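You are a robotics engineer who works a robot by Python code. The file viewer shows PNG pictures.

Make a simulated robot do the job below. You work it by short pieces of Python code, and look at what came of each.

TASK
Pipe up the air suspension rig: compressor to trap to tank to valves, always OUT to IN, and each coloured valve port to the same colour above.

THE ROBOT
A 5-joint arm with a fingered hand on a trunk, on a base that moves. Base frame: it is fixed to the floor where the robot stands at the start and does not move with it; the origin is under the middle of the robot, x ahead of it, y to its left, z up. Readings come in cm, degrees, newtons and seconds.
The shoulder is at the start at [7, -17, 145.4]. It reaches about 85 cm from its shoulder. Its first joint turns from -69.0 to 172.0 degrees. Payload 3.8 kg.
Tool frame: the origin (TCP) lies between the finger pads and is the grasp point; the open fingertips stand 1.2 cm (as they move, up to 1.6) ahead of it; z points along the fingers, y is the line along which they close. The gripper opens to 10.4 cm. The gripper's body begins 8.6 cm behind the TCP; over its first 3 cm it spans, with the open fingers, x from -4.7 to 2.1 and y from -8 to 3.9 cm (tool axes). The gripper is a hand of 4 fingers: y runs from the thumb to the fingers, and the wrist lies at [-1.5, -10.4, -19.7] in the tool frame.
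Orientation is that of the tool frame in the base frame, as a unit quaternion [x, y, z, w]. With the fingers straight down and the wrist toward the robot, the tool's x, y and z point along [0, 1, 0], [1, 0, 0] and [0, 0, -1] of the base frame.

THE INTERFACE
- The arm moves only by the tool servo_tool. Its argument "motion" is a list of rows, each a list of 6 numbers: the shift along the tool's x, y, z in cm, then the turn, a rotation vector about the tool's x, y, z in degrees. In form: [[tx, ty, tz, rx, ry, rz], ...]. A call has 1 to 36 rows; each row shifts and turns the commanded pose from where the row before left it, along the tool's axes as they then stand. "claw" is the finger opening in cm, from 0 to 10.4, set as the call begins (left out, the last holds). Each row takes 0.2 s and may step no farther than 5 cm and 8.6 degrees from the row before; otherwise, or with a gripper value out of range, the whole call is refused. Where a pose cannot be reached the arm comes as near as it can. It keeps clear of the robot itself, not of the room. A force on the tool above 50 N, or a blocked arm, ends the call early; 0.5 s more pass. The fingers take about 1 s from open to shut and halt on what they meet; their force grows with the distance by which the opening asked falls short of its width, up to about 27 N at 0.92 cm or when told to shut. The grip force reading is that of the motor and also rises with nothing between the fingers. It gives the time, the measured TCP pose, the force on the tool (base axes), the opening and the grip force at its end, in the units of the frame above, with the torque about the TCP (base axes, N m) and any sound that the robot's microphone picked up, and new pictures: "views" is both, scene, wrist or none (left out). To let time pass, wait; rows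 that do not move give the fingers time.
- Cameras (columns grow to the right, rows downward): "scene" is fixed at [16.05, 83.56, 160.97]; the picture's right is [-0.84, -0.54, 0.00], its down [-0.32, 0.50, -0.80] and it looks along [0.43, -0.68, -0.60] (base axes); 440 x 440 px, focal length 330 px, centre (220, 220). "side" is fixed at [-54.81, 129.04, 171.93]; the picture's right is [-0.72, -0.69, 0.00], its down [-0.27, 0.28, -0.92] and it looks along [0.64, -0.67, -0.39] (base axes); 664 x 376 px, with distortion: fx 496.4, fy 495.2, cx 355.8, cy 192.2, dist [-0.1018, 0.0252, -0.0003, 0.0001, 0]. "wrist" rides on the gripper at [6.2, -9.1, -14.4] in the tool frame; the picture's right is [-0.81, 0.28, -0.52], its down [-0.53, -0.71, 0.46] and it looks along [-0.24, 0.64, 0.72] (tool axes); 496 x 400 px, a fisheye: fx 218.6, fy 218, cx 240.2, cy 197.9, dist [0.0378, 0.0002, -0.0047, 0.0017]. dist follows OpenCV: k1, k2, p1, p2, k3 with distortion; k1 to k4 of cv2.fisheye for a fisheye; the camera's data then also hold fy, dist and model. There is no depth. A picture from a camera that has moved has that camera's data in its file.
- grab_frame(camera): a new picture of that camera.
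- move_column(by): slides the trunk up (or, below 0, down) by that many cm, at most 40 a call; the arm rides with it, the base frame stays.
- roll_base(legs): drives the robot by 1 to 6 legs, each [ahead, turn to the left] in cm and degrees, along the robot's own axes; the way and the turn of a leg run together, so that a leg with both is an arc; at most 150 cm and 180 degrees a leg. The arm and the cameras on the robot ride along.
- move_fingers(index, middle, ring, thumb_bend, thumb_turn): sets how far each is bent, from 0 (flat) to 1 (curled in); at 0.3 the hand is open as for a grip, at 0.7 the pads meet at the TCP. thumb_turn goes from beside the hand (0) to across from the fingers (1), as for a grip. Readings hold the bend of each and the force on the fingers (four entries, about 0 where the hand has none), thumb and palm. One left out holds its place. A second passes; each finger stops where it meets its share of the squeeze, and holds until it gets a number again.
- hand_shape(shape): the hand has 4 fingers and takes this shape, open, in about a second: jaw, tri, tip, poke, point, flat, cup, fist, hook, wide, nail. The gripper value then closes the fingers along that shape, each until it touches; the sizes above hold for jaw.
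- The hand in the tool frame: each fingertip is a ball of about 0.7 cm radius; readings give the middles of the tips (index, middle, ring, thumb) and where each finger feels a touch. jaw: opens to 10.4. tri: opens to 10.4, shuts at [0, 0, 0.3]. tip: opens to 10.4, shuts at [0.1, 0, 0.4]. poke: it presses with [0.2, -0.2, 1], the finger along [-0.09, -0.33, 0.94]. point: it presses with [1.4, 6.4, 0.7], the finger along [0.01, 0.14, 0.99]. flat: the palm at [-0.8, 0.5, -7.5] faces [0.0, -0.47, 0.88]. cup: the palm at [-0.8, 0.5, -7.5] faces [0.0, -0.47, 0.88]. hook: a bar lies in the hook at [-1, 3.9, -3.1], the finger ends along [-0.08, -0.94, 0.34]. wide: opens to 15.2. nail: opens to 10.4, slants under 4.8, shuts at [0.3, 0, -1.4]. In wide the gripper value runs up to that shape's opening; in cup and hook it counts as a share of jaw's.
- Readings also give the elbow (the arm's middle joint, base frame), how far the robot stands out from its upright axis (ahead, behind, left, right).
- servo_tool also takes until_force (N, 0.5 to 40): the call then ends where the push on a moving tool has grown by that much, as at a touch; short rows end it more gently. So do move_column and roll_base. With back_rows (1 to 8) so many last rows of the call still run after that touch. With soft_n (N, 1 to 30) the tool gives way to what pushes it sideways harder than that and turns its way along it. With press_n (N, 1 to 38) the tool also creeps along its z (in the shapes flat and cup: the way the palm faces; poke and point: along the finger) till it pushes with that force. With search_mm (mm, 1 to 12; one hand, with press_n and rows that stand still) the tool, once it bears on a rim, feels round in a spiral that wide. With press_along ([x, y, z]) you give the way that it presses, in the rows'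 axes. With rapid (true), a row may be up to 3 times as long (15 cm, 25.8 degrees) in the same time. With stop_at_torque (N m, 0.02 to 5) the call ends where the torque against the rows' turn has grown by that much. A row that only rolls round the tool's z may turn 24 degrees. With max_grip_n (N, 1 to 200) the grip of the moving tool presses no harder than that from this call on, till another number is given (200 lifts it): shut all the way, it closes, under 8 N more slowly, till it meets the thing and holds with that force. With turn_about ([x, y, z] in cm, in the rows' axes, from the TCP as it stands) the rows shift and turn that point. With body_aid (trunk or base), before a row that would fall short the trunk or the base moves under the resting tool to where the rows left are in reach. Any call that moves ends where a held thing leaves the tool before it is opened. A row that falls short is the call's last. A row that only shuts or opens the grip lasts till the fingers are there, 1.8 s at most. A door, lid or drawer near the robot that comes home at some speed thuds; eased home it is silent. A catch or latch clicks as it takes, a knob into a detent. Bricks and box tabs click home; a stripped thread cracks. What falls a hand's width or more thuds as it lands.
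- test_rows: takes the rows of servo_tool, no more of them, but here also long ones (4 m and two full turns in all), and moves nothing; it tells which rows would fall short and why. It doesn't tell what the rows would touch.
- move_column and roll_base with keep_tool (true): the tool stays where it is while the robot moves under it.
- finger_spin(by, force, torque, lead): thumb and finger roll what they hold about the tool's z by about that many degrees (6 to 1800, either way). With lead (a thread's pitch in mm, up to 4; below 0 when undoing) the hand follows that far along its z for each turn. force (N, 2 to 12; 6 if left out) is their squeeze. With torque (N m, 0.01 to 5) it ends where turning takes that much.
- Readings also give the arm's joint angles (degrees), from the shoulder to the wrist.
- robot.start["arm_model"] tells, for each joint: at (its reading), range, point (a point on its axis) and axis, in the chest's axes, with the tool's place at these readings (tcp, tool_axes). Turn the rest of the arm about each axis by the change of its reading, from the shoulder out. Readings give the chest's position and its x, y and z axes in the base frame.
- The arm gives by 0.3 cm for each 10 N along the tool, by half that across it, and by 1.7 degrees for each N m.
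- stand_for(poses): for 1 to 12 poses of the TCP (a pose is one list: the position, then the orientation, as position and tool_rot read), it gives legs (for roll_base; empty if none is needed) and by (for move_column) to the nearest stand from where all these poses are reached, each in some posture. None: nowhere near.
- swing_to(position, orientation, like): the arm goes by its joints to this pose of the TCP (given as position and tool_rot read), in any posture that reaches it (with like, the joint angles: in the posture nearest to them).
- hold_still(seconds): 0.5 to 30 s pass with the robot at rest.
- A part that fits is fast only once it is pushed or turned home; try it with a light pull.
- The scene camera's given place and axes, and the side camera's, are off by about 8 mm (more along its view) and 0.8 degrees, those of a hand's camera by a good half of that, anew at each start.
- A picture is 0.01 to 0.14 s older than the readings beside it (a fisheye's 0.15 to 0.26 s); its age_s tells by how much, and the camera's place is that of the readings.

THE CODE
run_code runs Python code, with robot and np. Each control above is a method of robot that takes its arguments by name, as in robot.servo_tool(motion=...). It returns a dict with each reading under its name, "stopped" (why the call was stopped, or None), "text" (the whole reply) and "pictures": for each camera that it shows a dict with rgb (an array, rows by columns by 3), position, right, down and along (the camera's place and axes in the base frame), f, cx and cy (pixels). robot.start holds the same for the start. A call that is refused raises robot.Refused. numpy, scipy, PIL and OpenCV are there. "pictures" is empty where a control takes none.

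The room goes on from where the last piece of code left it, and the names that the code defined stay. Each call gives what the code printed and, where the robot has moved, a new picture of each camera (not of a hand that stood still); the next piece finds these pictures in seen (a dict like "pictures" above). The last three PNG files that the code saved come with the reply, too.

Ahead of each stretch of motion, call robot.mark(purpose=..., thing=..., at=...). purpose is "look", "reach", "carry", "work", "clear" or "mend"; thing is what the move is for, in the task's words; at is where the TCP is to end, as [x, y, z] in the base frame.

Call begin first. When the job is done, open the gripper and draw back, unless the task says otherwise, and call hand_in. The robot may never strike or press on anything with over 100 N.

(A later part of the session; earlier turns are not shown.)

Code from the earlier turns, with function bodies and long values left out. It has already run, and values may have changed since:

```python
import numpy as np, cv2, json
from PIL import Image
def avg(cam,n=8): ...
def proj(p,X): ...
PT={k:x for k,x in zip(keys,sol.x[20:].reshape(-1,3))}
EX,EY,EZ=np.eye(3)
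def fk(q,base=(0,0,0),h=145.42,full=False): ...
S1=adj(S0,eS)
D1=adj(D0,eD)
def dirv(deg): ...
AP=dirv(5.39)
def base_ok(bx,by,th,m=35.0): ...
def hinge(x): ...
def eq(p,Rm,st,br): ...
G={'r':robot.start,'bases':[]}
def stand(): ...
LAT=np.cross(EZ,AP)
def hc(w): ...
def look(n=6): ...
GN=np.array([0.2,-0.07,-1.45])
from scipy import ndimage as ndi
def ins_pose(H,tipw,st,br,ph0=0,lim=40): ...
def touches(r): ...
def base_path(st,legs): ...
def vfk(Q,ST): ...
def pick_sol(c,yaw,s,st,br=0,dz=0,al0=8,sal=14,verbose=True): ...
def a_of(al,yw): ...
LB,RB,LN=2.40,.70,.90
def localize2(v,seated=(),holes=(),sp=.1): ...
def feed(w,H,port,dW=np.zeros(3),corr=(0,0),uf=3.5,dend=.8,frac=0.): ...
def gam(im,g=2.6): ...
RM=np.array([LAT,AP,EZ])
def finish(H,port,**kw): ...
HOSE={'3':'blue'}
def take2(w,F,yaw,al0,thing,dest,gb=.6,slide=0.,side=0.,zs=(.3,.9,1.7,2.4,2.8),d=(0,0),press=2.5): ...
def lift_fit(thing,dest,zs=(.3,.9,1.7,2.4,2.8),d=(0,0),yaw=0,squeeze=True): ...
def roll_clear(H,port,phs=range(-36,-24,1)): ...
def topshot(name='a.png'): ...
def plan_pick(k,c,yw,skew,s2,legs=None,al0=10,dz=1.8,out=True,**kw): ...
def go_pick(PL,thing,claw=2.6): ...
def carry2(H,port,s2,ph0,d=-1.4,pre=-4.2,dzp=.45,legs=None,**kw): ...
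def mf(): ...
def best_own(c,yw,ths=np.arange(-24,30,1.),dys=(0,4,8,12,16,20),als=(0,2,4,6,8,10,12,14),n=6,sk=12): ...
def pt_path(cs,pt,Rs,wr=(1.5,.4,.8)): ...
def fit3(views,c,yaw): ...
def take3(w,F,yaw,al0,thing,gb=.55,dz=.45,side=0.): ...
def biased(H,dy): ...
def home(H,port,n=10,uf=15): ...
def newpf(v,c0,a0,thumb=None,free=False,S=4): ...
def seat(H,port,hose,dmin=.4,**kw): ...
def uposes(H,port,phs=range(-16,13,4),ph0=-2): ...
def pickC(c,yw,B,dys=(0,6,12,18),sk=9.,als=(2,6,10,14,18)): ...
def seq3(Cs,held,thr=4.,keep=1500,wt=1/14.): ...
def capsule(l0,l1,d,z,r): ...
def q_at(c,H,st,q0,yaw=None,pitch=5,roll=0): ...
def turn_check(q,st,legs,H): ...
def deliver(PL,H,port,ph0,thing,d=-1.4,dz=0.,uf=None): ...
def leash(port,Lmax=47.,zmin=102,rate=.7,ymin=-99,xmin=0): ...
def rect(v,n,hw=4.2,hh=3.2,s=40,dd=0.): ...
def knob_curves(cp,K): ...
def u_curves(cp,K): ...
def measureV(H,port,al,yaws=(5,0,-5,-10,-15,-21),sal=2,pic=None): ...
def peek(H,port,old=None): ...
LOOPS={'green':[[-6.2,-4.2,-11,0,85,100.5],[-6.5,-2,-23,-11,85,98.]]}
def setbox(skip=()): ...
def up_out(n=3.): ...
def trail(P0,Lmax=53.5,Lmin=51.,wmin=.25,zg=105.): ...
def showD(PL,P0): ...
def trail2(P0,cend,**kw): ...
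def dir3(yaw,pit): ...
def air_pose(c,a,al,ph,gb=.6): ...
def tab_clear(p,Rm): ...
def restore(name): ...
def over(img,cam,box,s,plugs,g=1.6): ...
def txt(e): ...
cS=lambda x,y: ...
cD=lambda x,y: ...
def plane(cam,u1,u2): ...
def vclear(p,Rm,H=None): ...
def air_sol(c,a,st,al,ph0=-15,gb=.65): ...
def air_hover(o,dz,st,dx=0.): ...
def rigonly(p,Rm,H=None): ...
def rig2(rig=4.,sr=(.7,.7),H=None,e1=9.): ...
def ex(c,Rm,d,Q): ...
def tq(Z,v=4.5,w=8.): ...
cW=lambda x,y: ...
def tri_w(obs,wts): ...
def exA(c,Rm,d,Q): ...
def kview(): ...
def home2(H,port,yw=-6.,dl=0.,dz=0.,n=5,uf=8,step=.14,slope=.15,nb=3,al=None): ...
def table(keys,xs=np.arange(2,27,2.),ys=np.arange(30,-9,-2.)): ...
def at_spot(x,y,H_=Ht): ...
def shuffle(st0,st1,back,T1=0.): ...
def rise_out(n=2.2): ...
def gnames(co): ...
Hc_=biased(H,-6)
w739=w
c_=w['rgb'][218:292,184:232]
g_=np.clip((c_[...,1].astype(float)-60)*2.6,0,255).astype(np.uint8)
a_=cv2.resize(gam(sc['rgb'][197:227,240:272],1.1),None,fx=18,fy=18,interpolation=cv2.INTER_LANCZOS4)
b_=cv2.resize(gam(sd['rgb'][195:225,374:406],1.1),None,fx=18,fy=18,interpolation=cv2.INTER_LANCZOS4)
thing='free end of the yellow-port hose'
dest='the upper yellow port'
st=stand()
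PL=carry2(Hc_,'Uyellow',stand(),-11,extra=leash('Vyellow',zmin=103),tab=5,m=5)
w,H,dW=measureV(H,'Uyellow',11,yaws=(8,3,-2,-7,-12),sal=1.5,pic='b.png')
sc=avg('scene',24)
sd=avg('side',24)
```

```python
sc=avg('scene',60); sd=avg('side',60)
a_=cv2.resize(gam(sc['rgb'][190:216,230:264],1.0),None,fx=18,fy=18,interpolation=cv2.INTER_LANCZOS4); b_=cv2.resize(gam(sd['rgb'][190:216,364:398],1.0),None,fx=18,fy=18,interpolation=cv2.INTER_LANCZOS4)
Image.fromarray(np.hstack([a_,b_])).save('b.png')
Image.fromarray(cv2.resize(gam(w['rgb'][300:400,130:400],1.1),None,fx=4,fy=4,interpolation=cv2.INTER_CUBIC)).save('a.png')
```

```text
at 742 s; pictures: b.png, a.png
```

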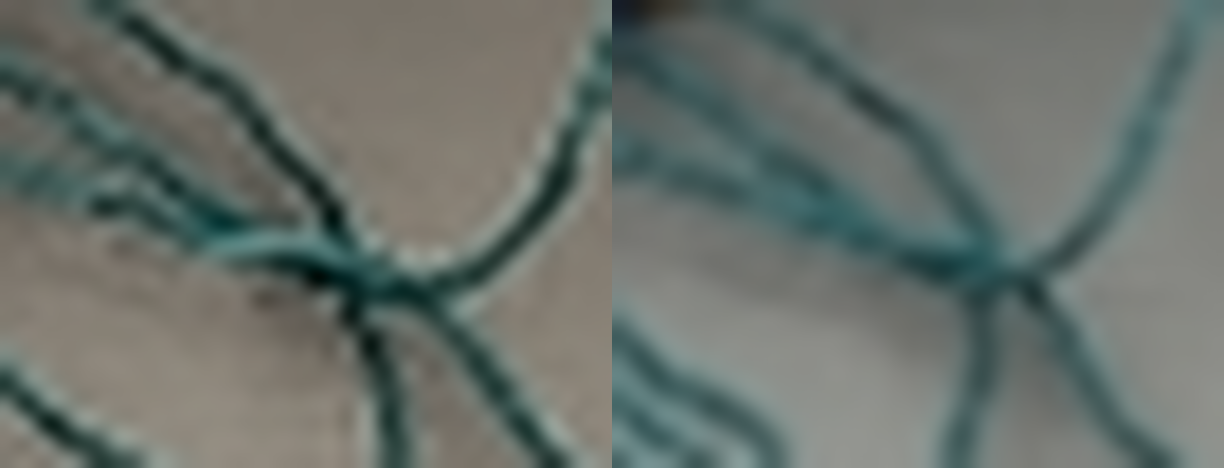

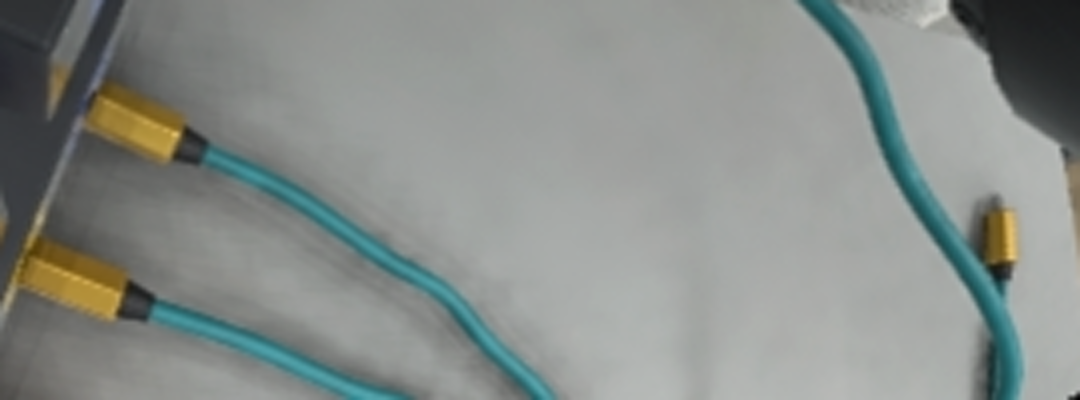

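```python
dL=localize2(w,['Vblue','Vyellow'],sp=.3); print(np.round([dW@LAT,dW@AP,dW[2]],2))
cam=hc(w); pl=[(PT[n]-AP*LB/2-dW,AP) for n in('Vblue','Vyellow')]
a_=over(w,cam,(125,310,195,390),8,pl,1.2)
box=(180,160,250,240); b_=cv2.resize(gam(w['rgb'][box[1]:box[3],box[0]:box[2]],1.5),None,fx=8,fy=8,interpolation=cv2.INTER_CUBIC); b2=b_.copy()
t_=np.linspace(0,2*np.pi,20); ring=PT['Uyellow']-dW+.33*(np.outer(np.cos(t_),LAT)+np.outer(np.sin(t_),EZ)); uv=(proj(cam,ring)-box[:2]+.5)*8-.5; cv2.polylines(b2,[np.round(uv).astype(np.int32)],False,(255,0,255),1)
Image.fromarray(np.vstack([a_,np.hstack([b_,b2])])).save('a.png')
# the upper holes as seen from the via point
cm_=hc(w739); dV=localize2(w739,['Ugreen','Vin','Vgreen','Vpurple','Vred','Vorange','Vyellow','Vblue'],sp=.2)
box=(25,70,210,175); b_=cv2.resize(gam(w739['rgb'][box[1]:box[3],box[0]:box[2]],1.2),None,fx=6,fy=6,interpolation=cv2.INTER_CUBIC)
for n in('Ugreen','Uorange','Upurple','Ublue','Uyellow'):
    ring=PT[n]+.45*(np.outer(np.cos(t_),LAT)+np.outer(np.sin(t_),EZ)); uv=(proj(cm_,ring)-box[:2]+.5)*6-.5; cv2.polylines(b_,[np.round(uv).astype(np.int32)],False,(255,255,255),1)
Image.fromarray(b_).save('b.png')
```

```text
hand shift [0.1  0.   0.14] sd [0.05 0.3  0.23] [('Vblue', [0.97, 0.0, -0.23], [-0.02, 50.04, -1.68], 16), ('Vyellow', [1.0, 0.0, -0.05], [-0.12, -8.18, -0.16], 20)]
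[0.15 0.07 0.09]
hand shift [-0.21  0.   -0.24] sd [0.03 0.2  0.07] [('Ugreen', [0.96, -0.0, -0.27], [0.08, 47.88, 0.3], 142), ('Vin', [1.0, -0.0, 0.0], [0.12, 58.24, 0.76], 73), ('Vgreen', [0.99, 0.0, -0.15], [0.38, 80.72, -2.58], 43), ('Vpurple', [0.96, -0.0, -0.29], [0.19, 41.12, -0.1], 20), ('Vred', [0.91, -0.0, -0.41], [0.0, 42.0, 0.0], 36), ('Vorange', [0.86, 0.0, -0.51], [0.06, 22.47, -0.9], 36), ('Vyellow', [0.8, 0.0, -0.6], [0.0, 42.0, 0.0], 12), ('Vblue', [0.74, -0.0, -0.67], [0.0, 36.0, 0.0], 9)]
at 742 s; pictures: a.png, b.png
```

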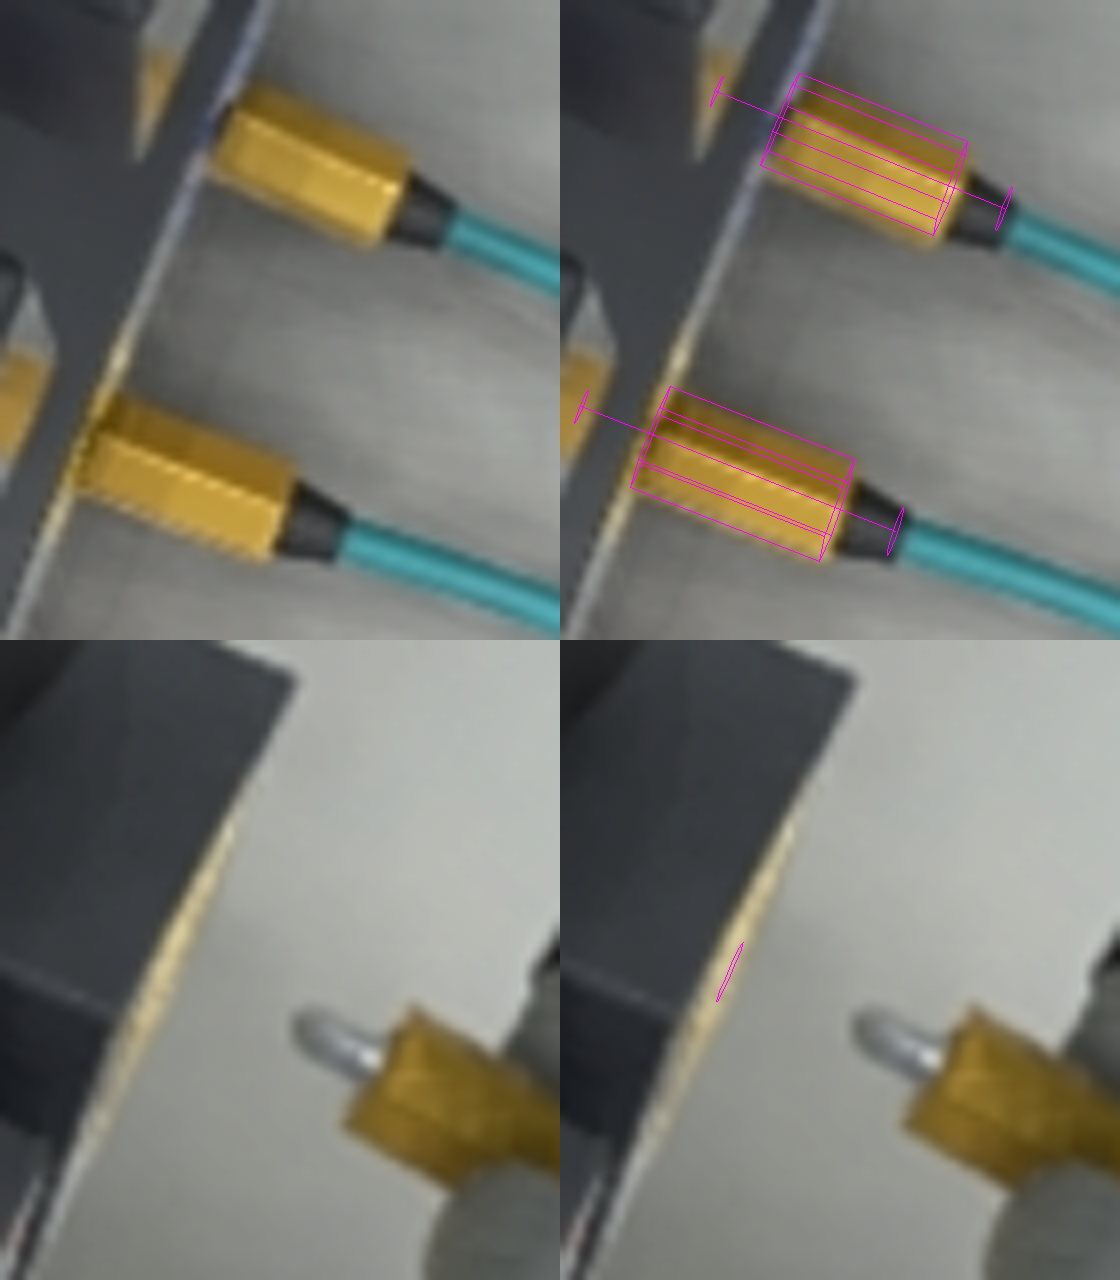

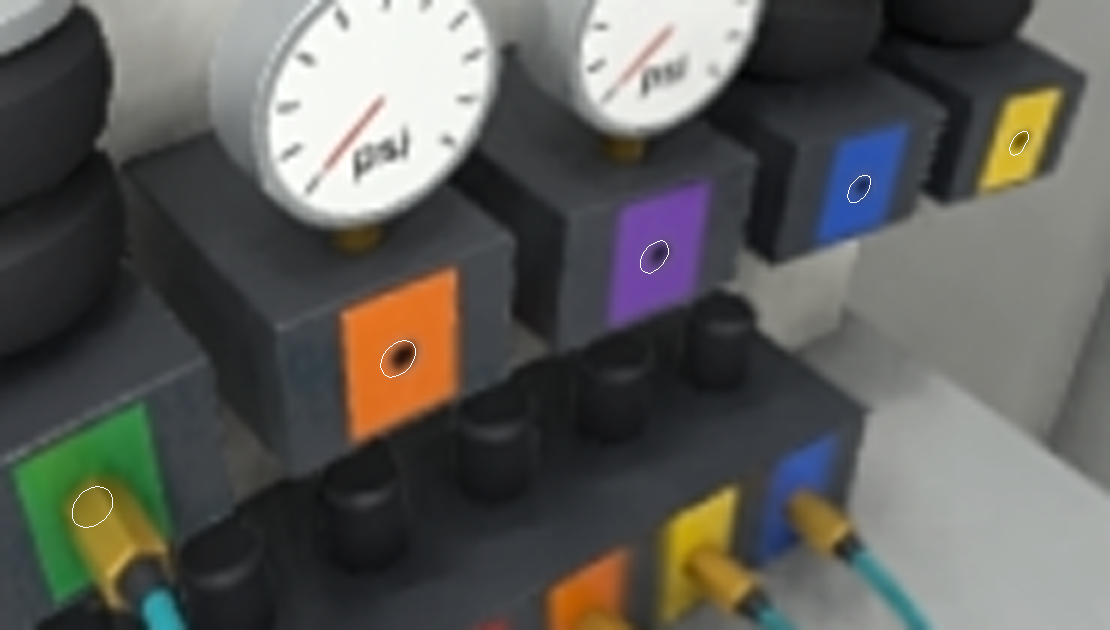

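```python
setbox(skip=('green','nine','red'))
dW=np.array([.13,.07,.09])@RM
feed(w,dict(H,a=a_of(10,.5)),'Uyellow',dW,uf=4,frac=1.,dend=.85,corr=(.08,.08))
w2,dW2=peek(H,'Uyellow')
```

```text
clear [ 1.31 13.33]
t 745.3 None | tip [0.15 0.24 0.06] F lat/in/up [-0.2 -2.7 -0.8] gf 27.0 w 0.7 [] [0.38, 0.63, -1.39] [0.42, -0.7, -1.59]
['a touch in row 9; it went on from row 12'] 11
knob fit [0.31 0.09 0.26] sd [0.31 0.03 0.35] rms 0.52 n 31
tip rel [0.34 0.25 0.26] axis left/up [-5.   1.7] F [-0.2 -2.7 -0.8]
at 745 s; pictures: scene, wrist, side, a.png
```

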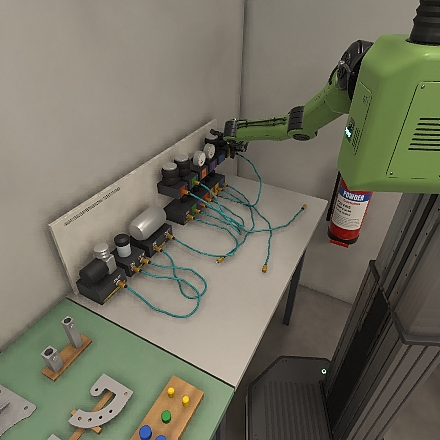

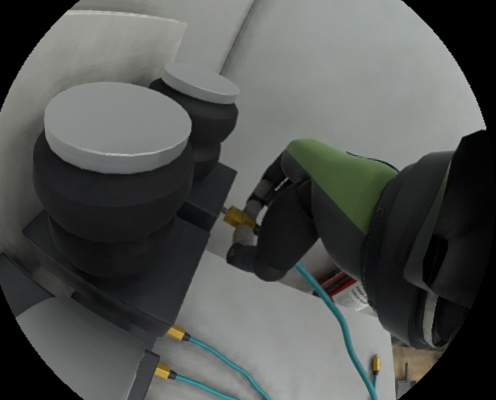

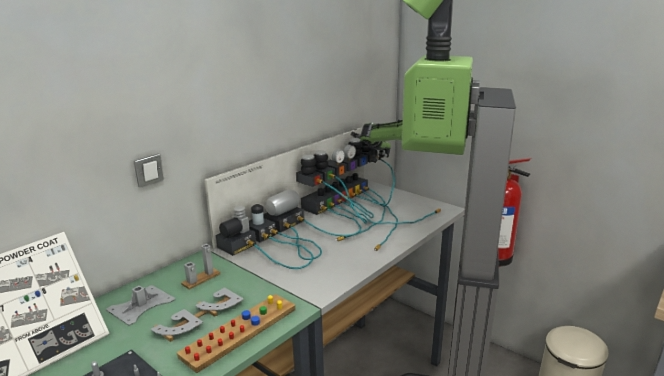

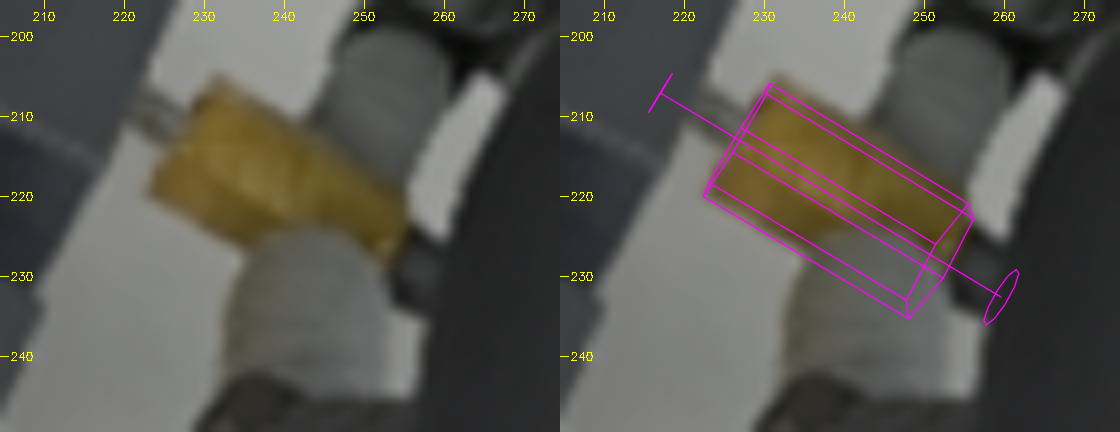

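```python
got=home2(H,'Uyellow',dl=-.17,dz=0,n=6,uf=7,slope=.08)
w2,dW2=peek(H,'Uyellow')
```

```text
in-hand yaw of the axis 0.5 -> -6.0 rig 0.96 (pt 2) table 13.65 (pt 2)
t 747.1 None | tip [-0.23  0.55  0.27] F lat/in/up [ 1.2 -7.7 -0.4] gf 27.0 w 0.71 [] [0.32, 0.59, -1.39] [0.19, -0.66, -1.63]
[-0.02, -0.07, 0.05] []
knob fit [0.18 0.02 0.13] sd [0.21 0.06 0.27] rms 0.67 n 26
tip rel [-0.34  0.5   0.12] axis left/up [-11.8   2.2] F [ 1.2 -7.7 -0.4]
at 747 s; pictures: scene, wrist, side, a.png
```

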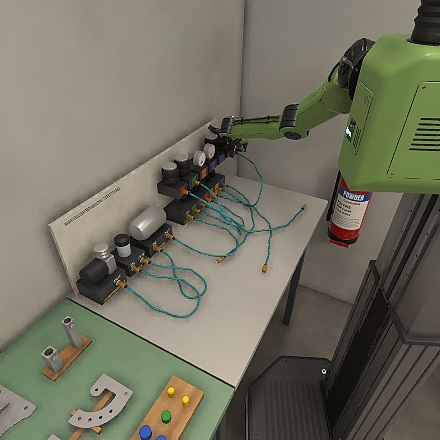

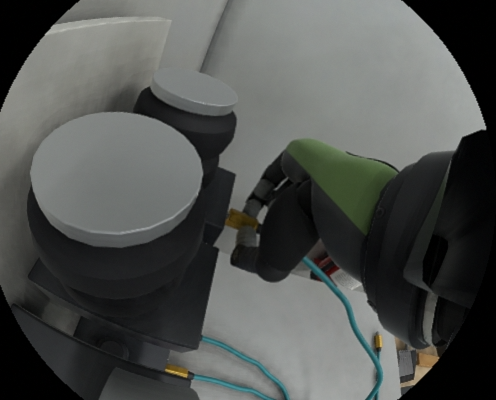

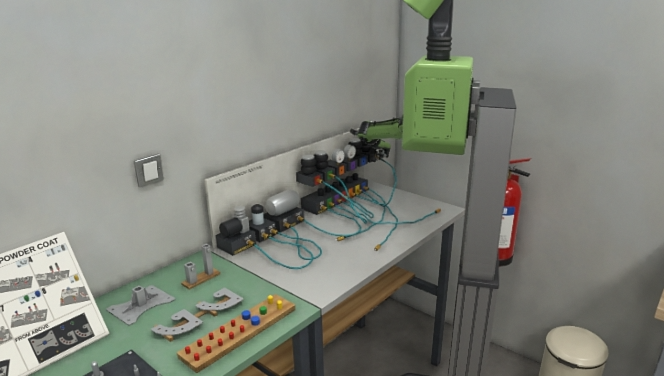

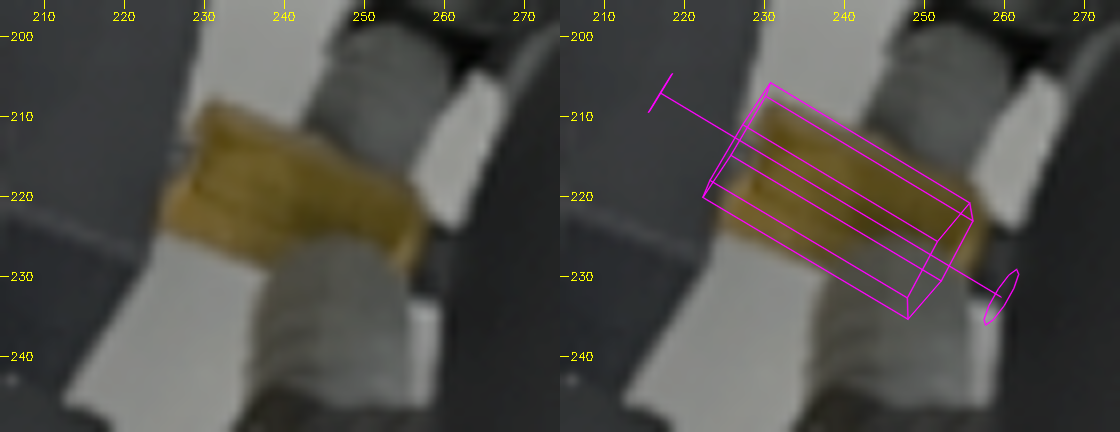

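```python
got=home2(H,'Uyellow',dl=.1,dz=0,n=10,uf=11,step=.13,slope=.06)
if got:
    ok=finish(H,'Uyellow',claw=2.3,back=1.3,up=.8); print(ok)
```

```text
in-hand yaw of the axis -6.5 -> -6.5 rig -0.07 (pt 2) table 13.80 (pt 2)
t 749.7 None | tip [-0.33  1.59  0.07] F lat/in/up [  1.9 -16.6   0.3] gf 27.7 w 0.76 ['heard: snap'] [0.29, 0.51, -1.45] [0.22, -0.64, -1.56]
[-0.02, -0.26, 0.02] []
t 751.2 None | tip [-0.07  0.99  0.37] F lat/in/up [-0.6  4.9 -2.4] gf 26.8 w 0.73 [] [0.4, 0.57, -1.51] [0.52, -0.67, -1.5]
t 753.7 stop None p [ 82.26 -30.19  99.31] F [0.7, -0.4, 0.5] T [-0.02, -0.01, 0.01] w 2.43 gf 0.0 q [ 10.   49.8  52.4 -73.8 109.5] st [ 17.23  15.93  29.87 146.08] fkerr [-0.1   0.02 -0.08] [ 0.07  0.01 -0.05]
   > joints allow a turn about the tool's z of: [0.0, 0.0]
True
at 754 s; pictures: scene, wrist, side
```

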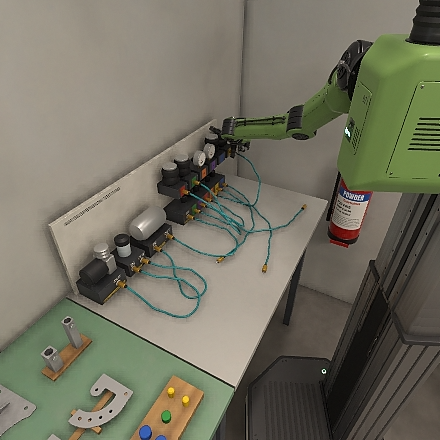

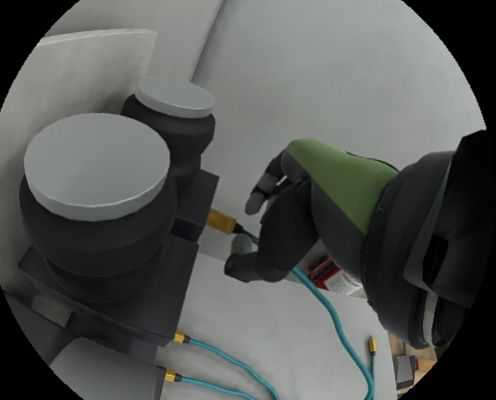

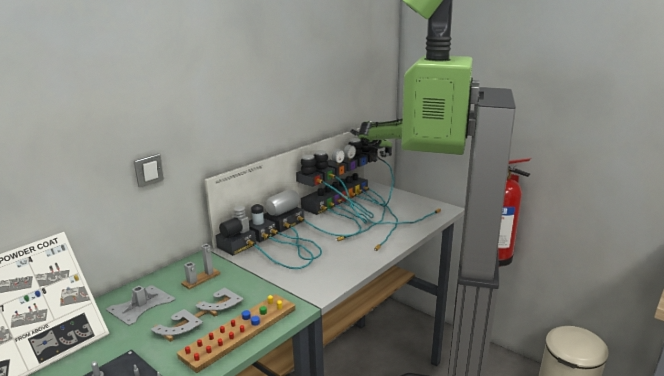

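```python
HOSE['4L']='Uyellow'
sc=topshot('a.png'); sd=avg('side',16)
bS=(215,135,315,235); bD=(350,135,450,235)
Image.fromarray(np.hstack([cv2.resize(gam(sc['rgb'][bS[1]:bS[3],bS[0]:bS[2]],1.2),None,fx=6,fy=6,interpolation=cv2.INTER_CUBIC),cv2.resize(gam(sd['rgb'][bD[1]:bD[3],bD[0]:bD[2]],1.2),None,fx=6,fy=6,interpolation=cv2.INTER_CUBIC)])).save('b.png')
def trace3(img,cam_,col=None):
    a=img['rgb'].astype(float); return (a[...,1]+a[...,2])/2-a[...,0]
# voxels that look teal in the scene, side and wrist pictures
w=look(10); tS,tD,tW=trace3(sc,S1),trace3(sd,D1),trace3(w,None)
gx,gy,gz=np.meshgrid(np.arange(52,84,.4),np.arange(-38,-18,.4),np.arange(88,102,.4)); V_=np.c_[gx.ravel(),gy.ravel(),gz.ravel()]
def samp(t,c): uv=proj(c,V_); return ndi.map_coordinates(t,[uv[:,1],uv[:,0]],order=1,cval=99)
m_=(samp(tS,S1)>14)&(samp(tD,D1)>14)&(samp(tW,hc(w))>25); Vv=V_[m_]
for x0 in np.arange(54,84,3):
    k_=(Vv[:,0]>=x0)&(Vv[:,0]<x0+3)
    if k_.any(): print(x0,Vv[k_].min(0)[1:].round(1),Vv[k_].max(0)[1:].round(1),k_.sum())
C=best_own(np.array([49.1,-28.2,85.7]),-96,ths=np.arange(-16,14,1.),dys=(8,12,16,20),n=12,sk=14)
```

```text
[(60.34, 16.59, 3.1), (48.82, -27.92, 2.8), (46.24, 12.3, 3.8), (34.75, -21.17, 8.9)]
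63 [-20.4  90. ] [-18.4  98. ] 27
66 [-23.2  97.2] [-19.2  98.8] 53
69 [-25.6  97.2] [-22.   99.2] 45
72 [-27.2  98.4] [-25.2  99.2] 7
75 [-28.4  89.2] [-18.4 100.4] 12
81 [-20. 100.] [-19.6 101.6] 7
[[  17.2   15.9   -4.   146.4    4.    -0.5    0.     2.3   19.    19.8   46.1  -99.6  155.    16. ]
 [  17.2   15.9   -4.   146.7    6.    -0.5    0.     2.3   20.5   19.5   42.8  -98.3  159.3   12. ]
 [  17.2   15.9   -1.   147.6    8.    -0.5    0.     2.3   16.4   20.9   45.8  -96.6  159.5   16. ]
 [  17.2   15.9   -6.   145.2    4.    -0.5    0.     2.4   20.9   18.9   46.7 -102.6  157.    12. ]
 [  17.2   15.9   -3.   146.1    6.    -0.5    0.     2.4   16.9   20.4   49.4 -100.5  157.    16. ]
 [  17.2   15.9   -3.   146.3    8.    -0.5    0.     2.4   18.3   20.    46.5  -99.7  161.3   12. ]
 [  17.2   15.9   -2.   147.9    6.    -0.5    0.     2.5   18.6   20.3   42.2  -95.3  157.4   16. ]
 [  17.2   15.9   -7.   145.5    2.    -0.5    0.     2.5   23.1   18.2   42.9 -101.2  155.1   12. ]
 [  17.2   15.9   -5.   146.6    2.    -0.5    0.     2.5   21.1   19.2   42.9  -98.7  153.    16. ]
 [  17.2   15.9   -1.   147.4    6.    -0.5    0.     2.6   15.    21.2   48.5  -97.2  155.2   20. ]
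 [  17.2   15.9   -6.   145.7    6.    -0.5    0.     2.6   22.6   18.5   42.7 -100.8  161.4    8. ]
 [  17.2   15.9   -2.   147.6    4.    -0.5    0.     2.6   17.1   20.6   45.3  -96.4  153.1   20. ]]
at 754 s; pictures: a.png, b.png
```

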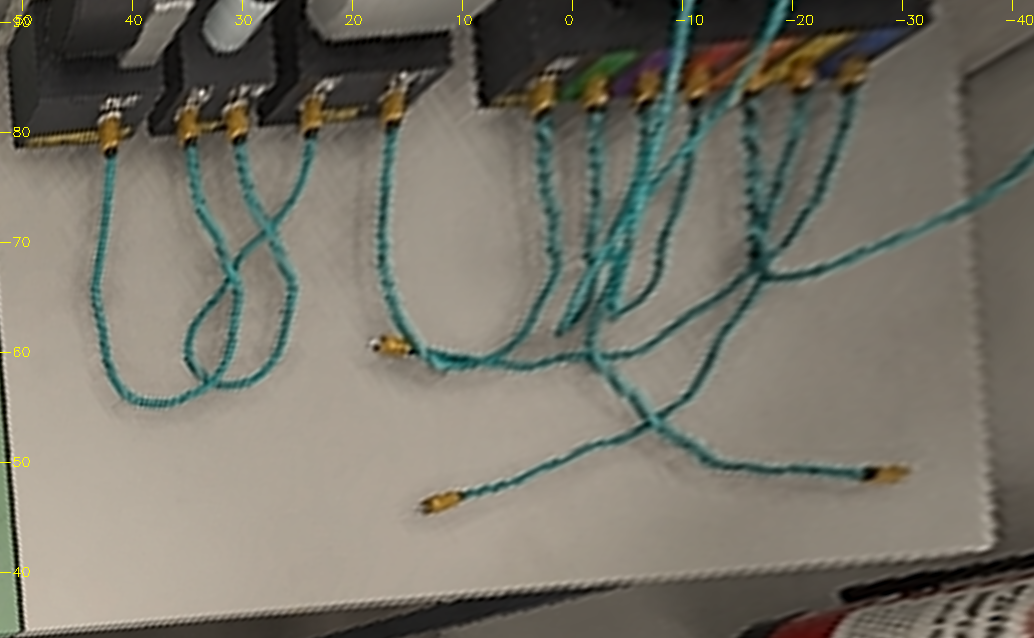

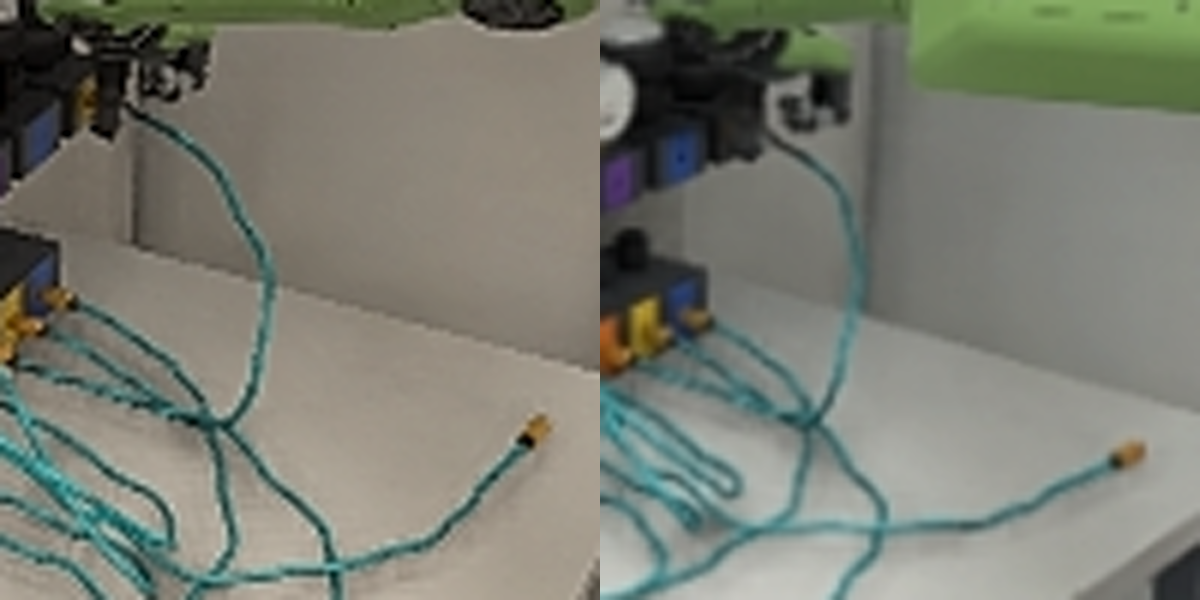

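```python
LOOPS['yellow']=[[-35.5,-28,-14,0,97,100.6],[-30,-20,-24,-14,85,99.5]]; setbox()
st=stand(); c5=np.array([48.95,-28.2,85.71])
for th in(-4,-2,0,2,4):
    for sk in(8,12):
        print(th,sk,end=' '); o=pick_sol(c5,-91+sk,1,np.r_[st[:2],th,st[3]],al0=8)
thing='free end of the purple-port hose'; dest='the upper purple port'
```

```text
-4 8 al 6.3 s*ph -0.5 dyaw -0.0 cost 0.0 [  19.   20.   47. -101.  159.]
-4 12 al 4.0 s*ph -0.5 dyaw -0.1 cost 0.0 [  18.   20.   49. -101.  154.]
-2 8 al 9.4 s*ph -0.5 dyaw 0.0 cost 0.0 [  16.   21.   50. -101.  162.]
-2 12 al 7.3 s*ph -0.5 dyaw -0.0 cost 0.0 [  15.   21.   52. -101.  158.]
0 8 al 12.5 s*ph -0.5 dyaw 0.0 cost 0.1 [  13.   22.   53. -101.  165.]
0 12 al 10.5 s*ph -0.5 dyaw 0.0 cost 0.0 [  12.   22.   55. -101.  161.]
2 8 al 15.5 s*ph -0.5 dyaw 0.1 cost 0.1 [  11.   23.   55. -101.  169.]
2 12 al 13.6 s*ph -0.5 dyaw 0.1 cost 0.1 [   9.   23.   57. -101.  165.]
4 8 al 18.4 s*ph -0.6 dyaw 0.1 cost 0.3 [   8.   23.   56. -101.  172.]
4 12 al 16.6 s*ph -0.6 dyaw 0.1 cost 0.2 [   7.   24.   59. -100.  168.]
at 754 s; pictures: none, as the robot has not moved
```

```python
s2=np.r_[st[:2],-1,st[3]]; ro=rise_out(); r2=rig2(5.)
PL=plan_pick('5R',c5,-91,12,s2,al0=9,dz=1.8,tab=6,rig=4.,extra=lambda *a:np.r_[ro(*a),r2(*a)])
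p,Rm=vfk(PL['A'],st); print(rigonly(p,Rm).min(1).round(1)); print((p+Rm@GN).round(1))
Bp=base_path(st,PL['legs']); S=np.c_[Bp,np.full(len(Bp),st[3])]; p,Rm=vfk(np.tile(PL['A'][-1],(len(S),1)),S); cr,ct=vclear(p,Rm); print(cr.min(),np.round(np.c_[p+Rm@GN,cr.min(1),ct.min(1)][::4],1),base_ok(*Bp.T,m=33).all())
print([eq(*fk(PL['A'][-1],s_[:3],s_[3]),s_,0)[2].round() for s_ in S[::5]])
```

```text
al 9.0 s*ph -0.5 dyaw -0.0 cost 0.0 [  13.   21.   54. -101.  160.]
cost 55 legs [[0, -30.872088734265418]] qt [   5.   44.   84. -108.  155.]
[[  80.5  -29.9  102.1    0.1   15.7  -55.   -72.7    8.5   50.4   56.5  -82.5  115.7]
 [  78.3  -28.   104.     2.    17.6  -59.   -68.6    6.5   50.1   64.8  -95.8  127.5]
 [  77.8  -24.2  104.7    3.3   18.5  -49.2  -64.8    5.5   48.2   72.6 -102.5  138.5]
 [  77.7  -19.8  105.     4.7   19.1  -37.9  -60.3    4.9   45.5   80.2 -106.3  149.2]
 [  77.6  -17.4  105.2    5.    19.5  -32.8  -57.8    4.7   43.9   83.9 -107.7  154.5]
 [  73.7  -23.7  105.2    3.9   19.5  -39.   -57.8    4.7   43.9   83.9 -107.7  154.5]
 [  67.4  -31.4  105.2    4.2   19.5  -47.2  -57.8    4.7   43.9   83.9 -107.7  154.5]
 [  62.   -36.5  105.2    8.3   19.5  -53.4  -57.8    4.7   43.9   83.9 -107.7  154.5]
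 [  56.1  -41.   105.2    6.9   19.5  -59.6  -57.8    4.7   43.9   83.9 -107.7  154.5]
 [  51.9  -43.7  105.2    5.    19.5  -63.7  -57.8    4.7   43.9   83.9 -107.7  154.5]
 [  50.9  -38.9   99.5    9.5   13.8  -62.6  -64.6    4.1   37.2   81.6 -107.7  155.2]
 [  49.6  -33.9   94.5    6.     8.7  -63.3  -71.3    4.2   30.7   78.  -107.8  156.1]
 [  48.5  -29.5   90.4    3.7    4.7  -70.3  -77.3    6.    25.2   71.5 -107.8  157.4]]
column moves (by, rig, table) [(np.float64(0.0), np.float64(5.0), np.float64(19.5)), (np.float64(0.0), np.float64(5.0), np.float64(19.5))]
[2.3 3.7 4.8 5.2 5.3 5.2 5.1 5.1 5. ]
[[ 82.3 -29.9 100.8]
 [ 80.5 -29.9 102.1]
 [ 79.  -29.4 103.3]
 [ 78.3 -28.  104. ]
 [ 78.  -26.2 104.5]
 [ 77.8 -24.2 104.7]
 [ 77.8 -22.  104.9]
 [ 77.7 -19.8 105. ]
 [ 77.6 -17.4 105.2]]
3.903219613755033 [[ 77.6 -17.4 105.2   5.   19.5]
 [ 72.2 -25.7 105.2   3.9  19.5]
 [ 65.7 -33.2 105.2   5.1  19.5]
 [ 58.2 -39.6 105.2   8.   19.5]] True
[array([ 48., -13., 122.]), array([ 42., -18., 122.]), array([ 36., -22., 122.]), array([ 28., -25., 122.])]
at 754 s; pictures: none, as the robot has not moved
```

```python
PL=plan_pick('5R',c5,-91,12,s2,al0=9,dz=1.8,tab=6,rig=4.,extra=lambda *a:np.r_[ro(*a),r2(*a),hinge(-37-a[0][:,1])*1.5])
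p,Rm=vfk(PL['A'],st); r_=rigonly(p,Rm).min(1); print(r_.round(1)); print((p+Rm@GN).round(1))
p,Rm=vfk(np.tile(PL['A'][-1],(len(S),1)),S); cr,ct=vclear(p,Rm); print(cr.min(),rigonly(p,Rm).min())
if cr.min()>3.3 and r_[2:].min()>4 and PL['cost']<120:
    w,F=go_pick(PL,thing,claw=2.4); print({k:F[k] for k in ('c','yaw')})
```

```text
al 9.0 s*ph -0.5 dyaw -0.0 cost 0.0 [  13.   21.   54. -101.  160.]
cost 64 legs [[0, -30.872088734265418]] qt [   3.   40.   93. -108.  143.]
[[  80.6  -29.8  102.2    0.2   15.8  -56.2  -72.9    8.    50.5   57.4  -82.7  114.6]
 [  78.5  -26.4  104.1    2.    17.6  -59.4  -70.5    5.7   49.8   68.2  -96.8  123.6]
 [  78.   -20.5  104.6    4.    18.3  -43.8  -69.2    4.6   46.7   78.8 -103.7  131.6]
 [  77.5  -13.9  104.6    5.2   18.8  -22.9  -66.4    3.7   42.4   88.7 -107.   139.3]
 [  77.2  -10.6  104.6    4.    18.9  -13.   -64.1    3.2   40.    93.5 -107.8  143. ]
 [  74.   -16.9  104.6    5.2   18.9  -19.2  -64.1    3.2   40.    93.5 -107.8  143. ]
 [  68.7  -24.7  104.6    3.9   18.9  -27.4  -64.1    3.2   40.    93.5 -107.8  143. ]
 [  64.   -30.   104.6    4.7   18.9  -33.6  -64.1    3.2   40.    93.5 -107.8  143. ]
 [  58.8  -34.7  104.6    6.9   18.9  -39.8  -64.1    3.2   40.    93.5 -107.8  143. ]
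 [  55.1  -37.6  104.6    9.3   18.9  -43.9  -64.1    3.2   40.    93.5 -107.8  143. ]
 [  52.9  -35.    99.3    7.1   13.5  -46.5  -69.3    3.    34.7   87.7 -107.7  146.4]
 [  50.6  -32.2   94.4    6.     8.7  -52.9  -74.5    3.5   29.8   80.9 -107.7  150. ]
 [  48.7  -29.4   90.4    3.8    4.7  -67.   -78.8    5.7   25.3   72.2 -107.5  154.3]]
column moves (by, rig, table) [(np.float64(0.0), np.float64(4.0), np.float64(18.9)), (np.float64(0.0), np.float64(9.3), np.float64(18.9))]
[2.3 3.7 4.8 5.2 5.2 5.2 5.1 5.2 5.4]
[[ 82.3 -29.9 100.8]
 [ 80.6 -29.8 102.2]
 [ 79.1 -28.6 103.5]
 [ 78.5 -26.4 104.1]
 [ 78.2 -23.6 104.5]
 [ 78.  -20.5 104.6]
 [ 77.8 -17.2 104.6]
 [ 77.5 -13.9 104.6]
 [ 77.2 -10.6 104.6]]
3.5893818216051128 5.4015434989782865
rows 10 clear [ 2.34 14.45] every row is in reach
al 9.0 s*ph -0.5 dyaw -0.0 cost 0.0 [  13.   21.   54. -101.  160.]
rows 11 clear [22.78  1.75] every row is in reach
t 760.4 stop None p [ 48.64 -27.75  86.08] F [-0.3, -0.9, 0.4] T [0.05, 0.0, 0.03] w 2.46 gf 0.1 q [  11.2   22.1   60.  -105.1  160.3] st [ 17.23  15.88  -0.98 146.07] fkerr [-0.1   0.01  0.04] [0.23 0.11 0.02]
   > mean force: [-0.06, -0.57, -0.39]
   > joints allow a turn about the tool's z of: [0.0, 0.0]
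ff [0.0, 0.1, 0.1, 0.1, 0.1, 0.1] tips [[0.35, 1.92, -1.34], [-0.89, -0.43, -4.76], [-2.51, -0.65, -5.52], [0.23, -1.96, -1.56]] bend [0.71, 0.93, 0.95, 0.5, 1.0]
plug [ 48.69 -28.4   85.71] moved [-0.26 -0.2   0.  ] yaw -90.3 inl 0.78
{'c': array([ 48.69, -28.4 ,  85.71]), 'yaw': np.float64(-90.25790072081833)}
at 760 s; pictures: scene, wrist, side, a.png, b.png
```

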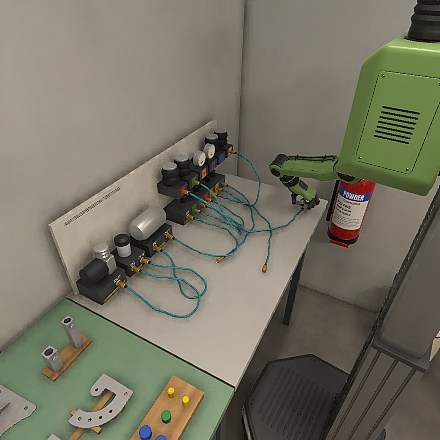

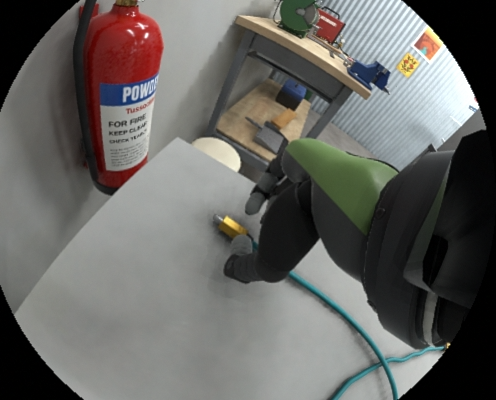

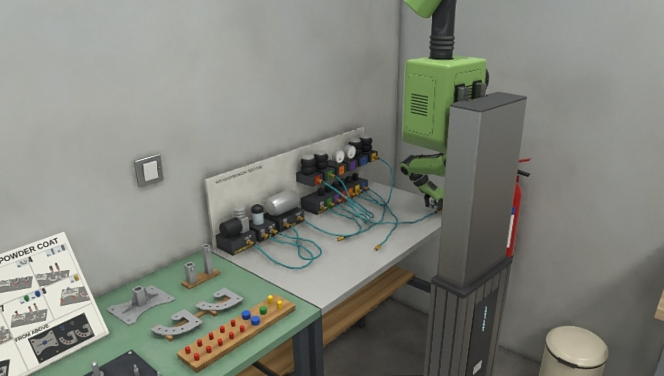

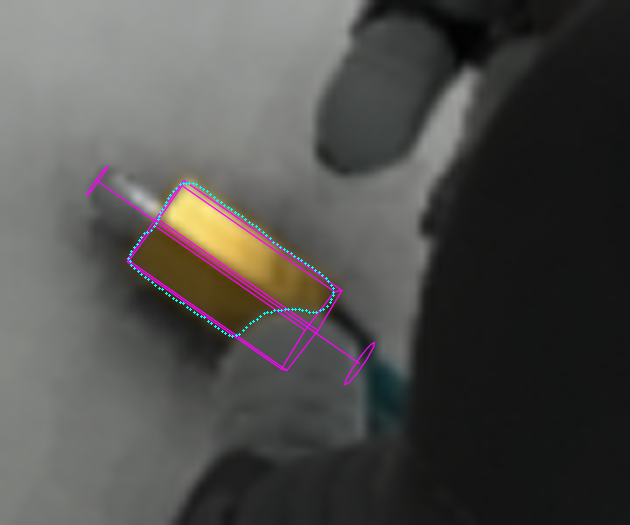

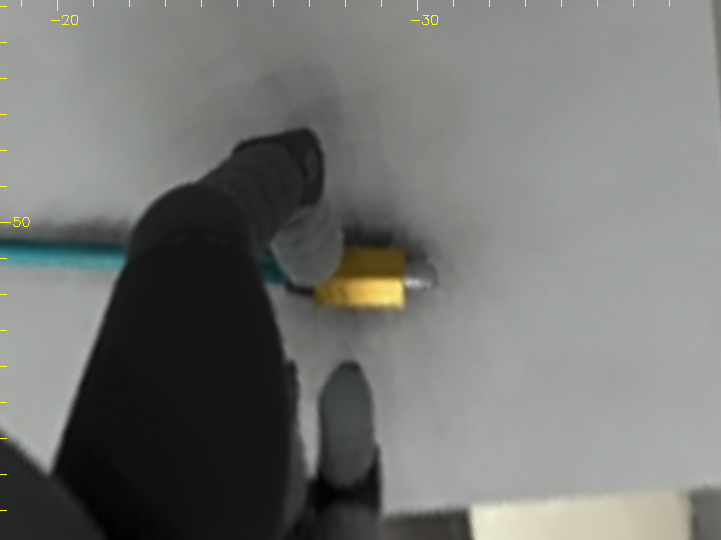

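```python
o=take2(w,F,F['yaw']+10,10,thing,dest,gb=.7)
t=touches(G['r'])
if t[0] and t[3] and G['r']['grip_width']>.5:
    w,H,al=lift_fit(thing,dest,yaw=0,d=(0,.6),squeeze=False)
    print({k:np.round(H[k],2) for k in('c','a','tip','al','yaw')})
```

```text
al 9.9 s*ph -0.5 dyaw -0.0 cost 0.0 [  13.   21.   54. -101.  161.]
down [0.2, 0.8, 2.9] [None, None, None, [-0.23, -2.13, -0.76]] [ 48.77 -27.71  85.76]
t 763.6 w 1.13 gf 5.2 touch [0.36, 0.5, -1.61] [0.16, -0.85, -1.51] F [ 0.1 -0.4  1.8] tips [0.44, 1.05, -1.47] [0.26, -1.39, -1.66]
t 765.1 w 0.68 gf 12.3 touch [0.43, 0.52, -1.4] [0.19, -0.8, -1.52] F [ 0.1 -0.1 -0.6] tips [0.31, 0.99, -1.37] [0.3, -1.28, -1.46]
photo al 9.2 yaw 2.5 roll 40 x [ 0.66 -0.01 -0.  ] sd [1.9 1.4] tip [ 3.02 -0.04 -1.03] noise 25 [(9, 87), (9, 57), (9, 56)]
al0 9.8 mid [ 0.3  -0.14 -1.46]
{'c': array([ 0.95, -0.13, -1.36]), 'a': array([0.99, 0.04, 0.16]), 'tip': array([ 3.02, -0.04, -1.03]), 'al': np.float64(9.19), 'yaw': np.float64(2.46)}
at 765 s; pictures: scene, wrist, side, a.png
```

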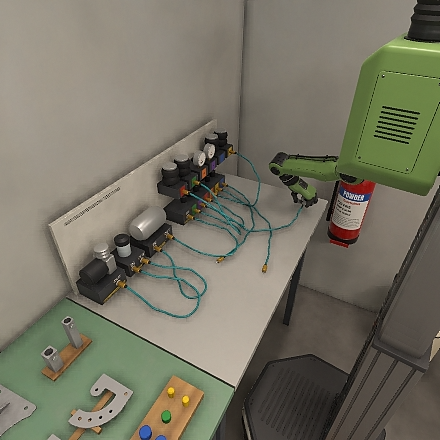

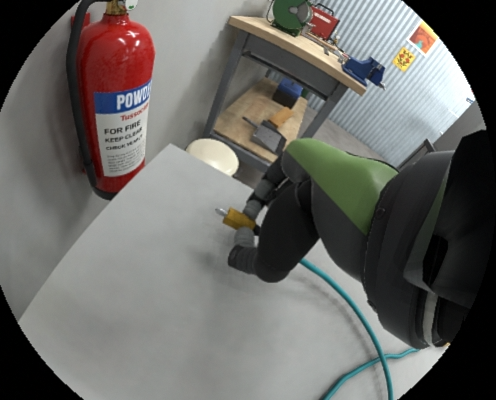

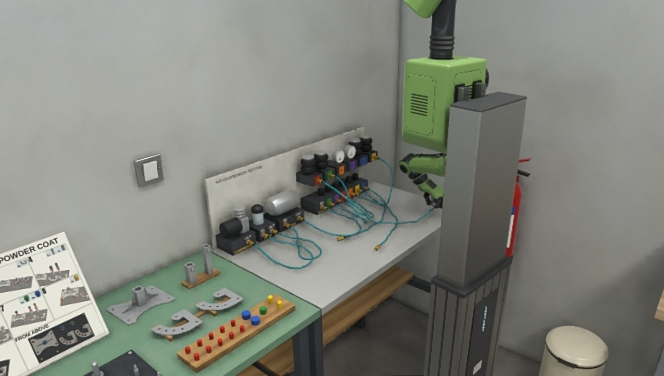

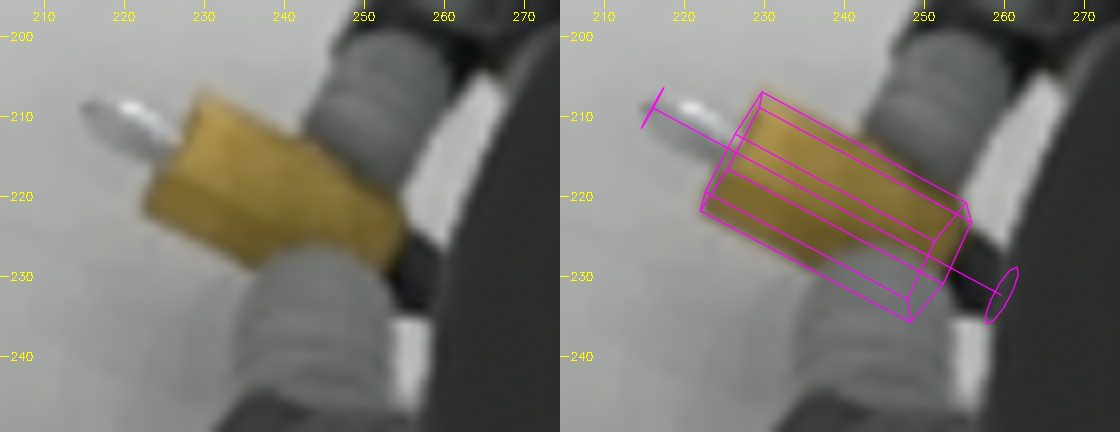

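```python
st=stand(); setbox(); Hc_=biased(H,-3); s2=np.r_[st[:2],28,st[3]]
ls=leash('Vpurple',zmin=104.5,rate=.88,Lmax=47)
PL=carry2(Hc_,'Upurple',s2,1,extra=lambda c,Rm,d,Q:np.r_[ls(c,Rm,d,Q),hinge(c[:,1]+9)*.6],tab=5,colfirst=False)
showD(PL,PT['Vpurple'])
```

```text
roll -4.2
cost 28 legs [[0, 28.96736519849091]] qt [   3.   38.   96. -108.  152.]
[[  48.8  -27.9   89.6    2.9    3.8  -76.3    3.4    7.2   23.3   69.8 -108.   160.7]
 [  50.1  -29.8   92.7    4.9    7.   -70.4    7.     3.5   26.7   79.9 -107.9  157.9]
 [  52.3  -31.8   96.9    5.7   11.1  -65.4   11.8    2.3   30.5   87.8 -107.9  155.6]
 [  54.8  -34.1  101.8    6.5   15.9  -61.1   17.5    2.5   35.1   93.9 -107.8  153.5]
 [  56.1  -35.4  104.4    8.2   18.6  -58.9   20.6    2.9   37.6   96.4 -107.5  152.5]
 [  61.4  -30.9  104.4    5.1   18.6  -52.7   20.6    2.9   37.6   96.4 -107.5  152.5]
 [  66.2  -25.8  104.4    4.1   18.6  -46.5   20.6    2.9   37.6   96.4 -107.5  152.5]
 [  70.4  -20.3  104.4    4.1   18.6  -40.3   20.6    2.9   37.6   96.4 -107.5  152.5]
 [  74.   -14.3  104.4    5.    18.6  -34.1   20.6    2.9   37.6   96.4 -107.5  152.5]
 [  76.   -10.1  104.4    4.    18.6  -29.9   20.6    2.9   37.6   96.4 -107.5  152.5]
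 [  76.6  -11.8  103.8    4.    18.   -21.1   17.1    2.7   39.2   93.3 -104.8  143. ]
 [  77.   -13.1  102.7    4.1   17.   -12.2   12.     2.5   40.2   90.2 -101.4  132.8]
 [  77.3  -14.3  101.6    4.1   15.7   -3.5    6.2    2.3   41.    87.   -97.7  122.3]]
column moves (by, rig, table) [(np.float64(0.0), np.float64(8.2), np.float64(18.6)), (np.float64(0.0), np.float64(4.0), np.float64(18.6))]
roll -2.9
roll -1.9
B fine: rig [4.1 4.1 4.  4.  4.  4.  4.  4.  3.4 2.9 2.4 2.  1.6 1.2] tab [15.9 15.7 15.5 15.3 15.1 14.8 14.6 14.4 14.3 14.3 14.2 14.1 14.1 14.1]
A
[[ 48.7 -27.2  88.5  41.8]
 [ 48.8 -27.9  89.6  42.1]
 [ 49.3 -28.9  91.   42.4]
 [ 50.1 -29.8  92.7  42.4]
 [ 51.2 -30.8  94.7  42.5]
 [ 52.3 -31.8  96.9  42.7]
 [ 53.6 -32.9  99.2  43.1]
 [ 54.8 -34.1 101.8  43.8]
 [ 56.1 -35.4 104.4  44.8]]
base
[[ 56.1 -35.4 104.4  44.8]
 [ 61.4 -30.9 104.4  38.5]
 [ 66.2 -25.8 104.4  32.4]
 [ 69.1 -22.2 104.4  28.6]
 [ 72.9 -16.3 104.4  23.3]
 [ 76.  -10.1 104.4  19.4]]
B
[[ 76.  -10.1 104.4  19.4]
 [ 76.4 -11.  104.2  19.3]
 [ 76.6 -11.8 103.8  19.2]
 [ 76.8 -12.5 103.3  19. ]
 [ 77.  -13.1 102.7  18.8]
 [ 77.1 -13.7 102.2  18.6]
 [ 77.3 -14.3 101.6  18.4]
 [ 77.4 -14.9 101.   18.2]
 [ 77.4 -15.5 100.4  18.1]
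 [ 79.  -15.4 100.1  17.4]
 [ 80.2 -15.2  99.9  16.9]]
at 765 s; pictures: none, as the robot has not moved
```

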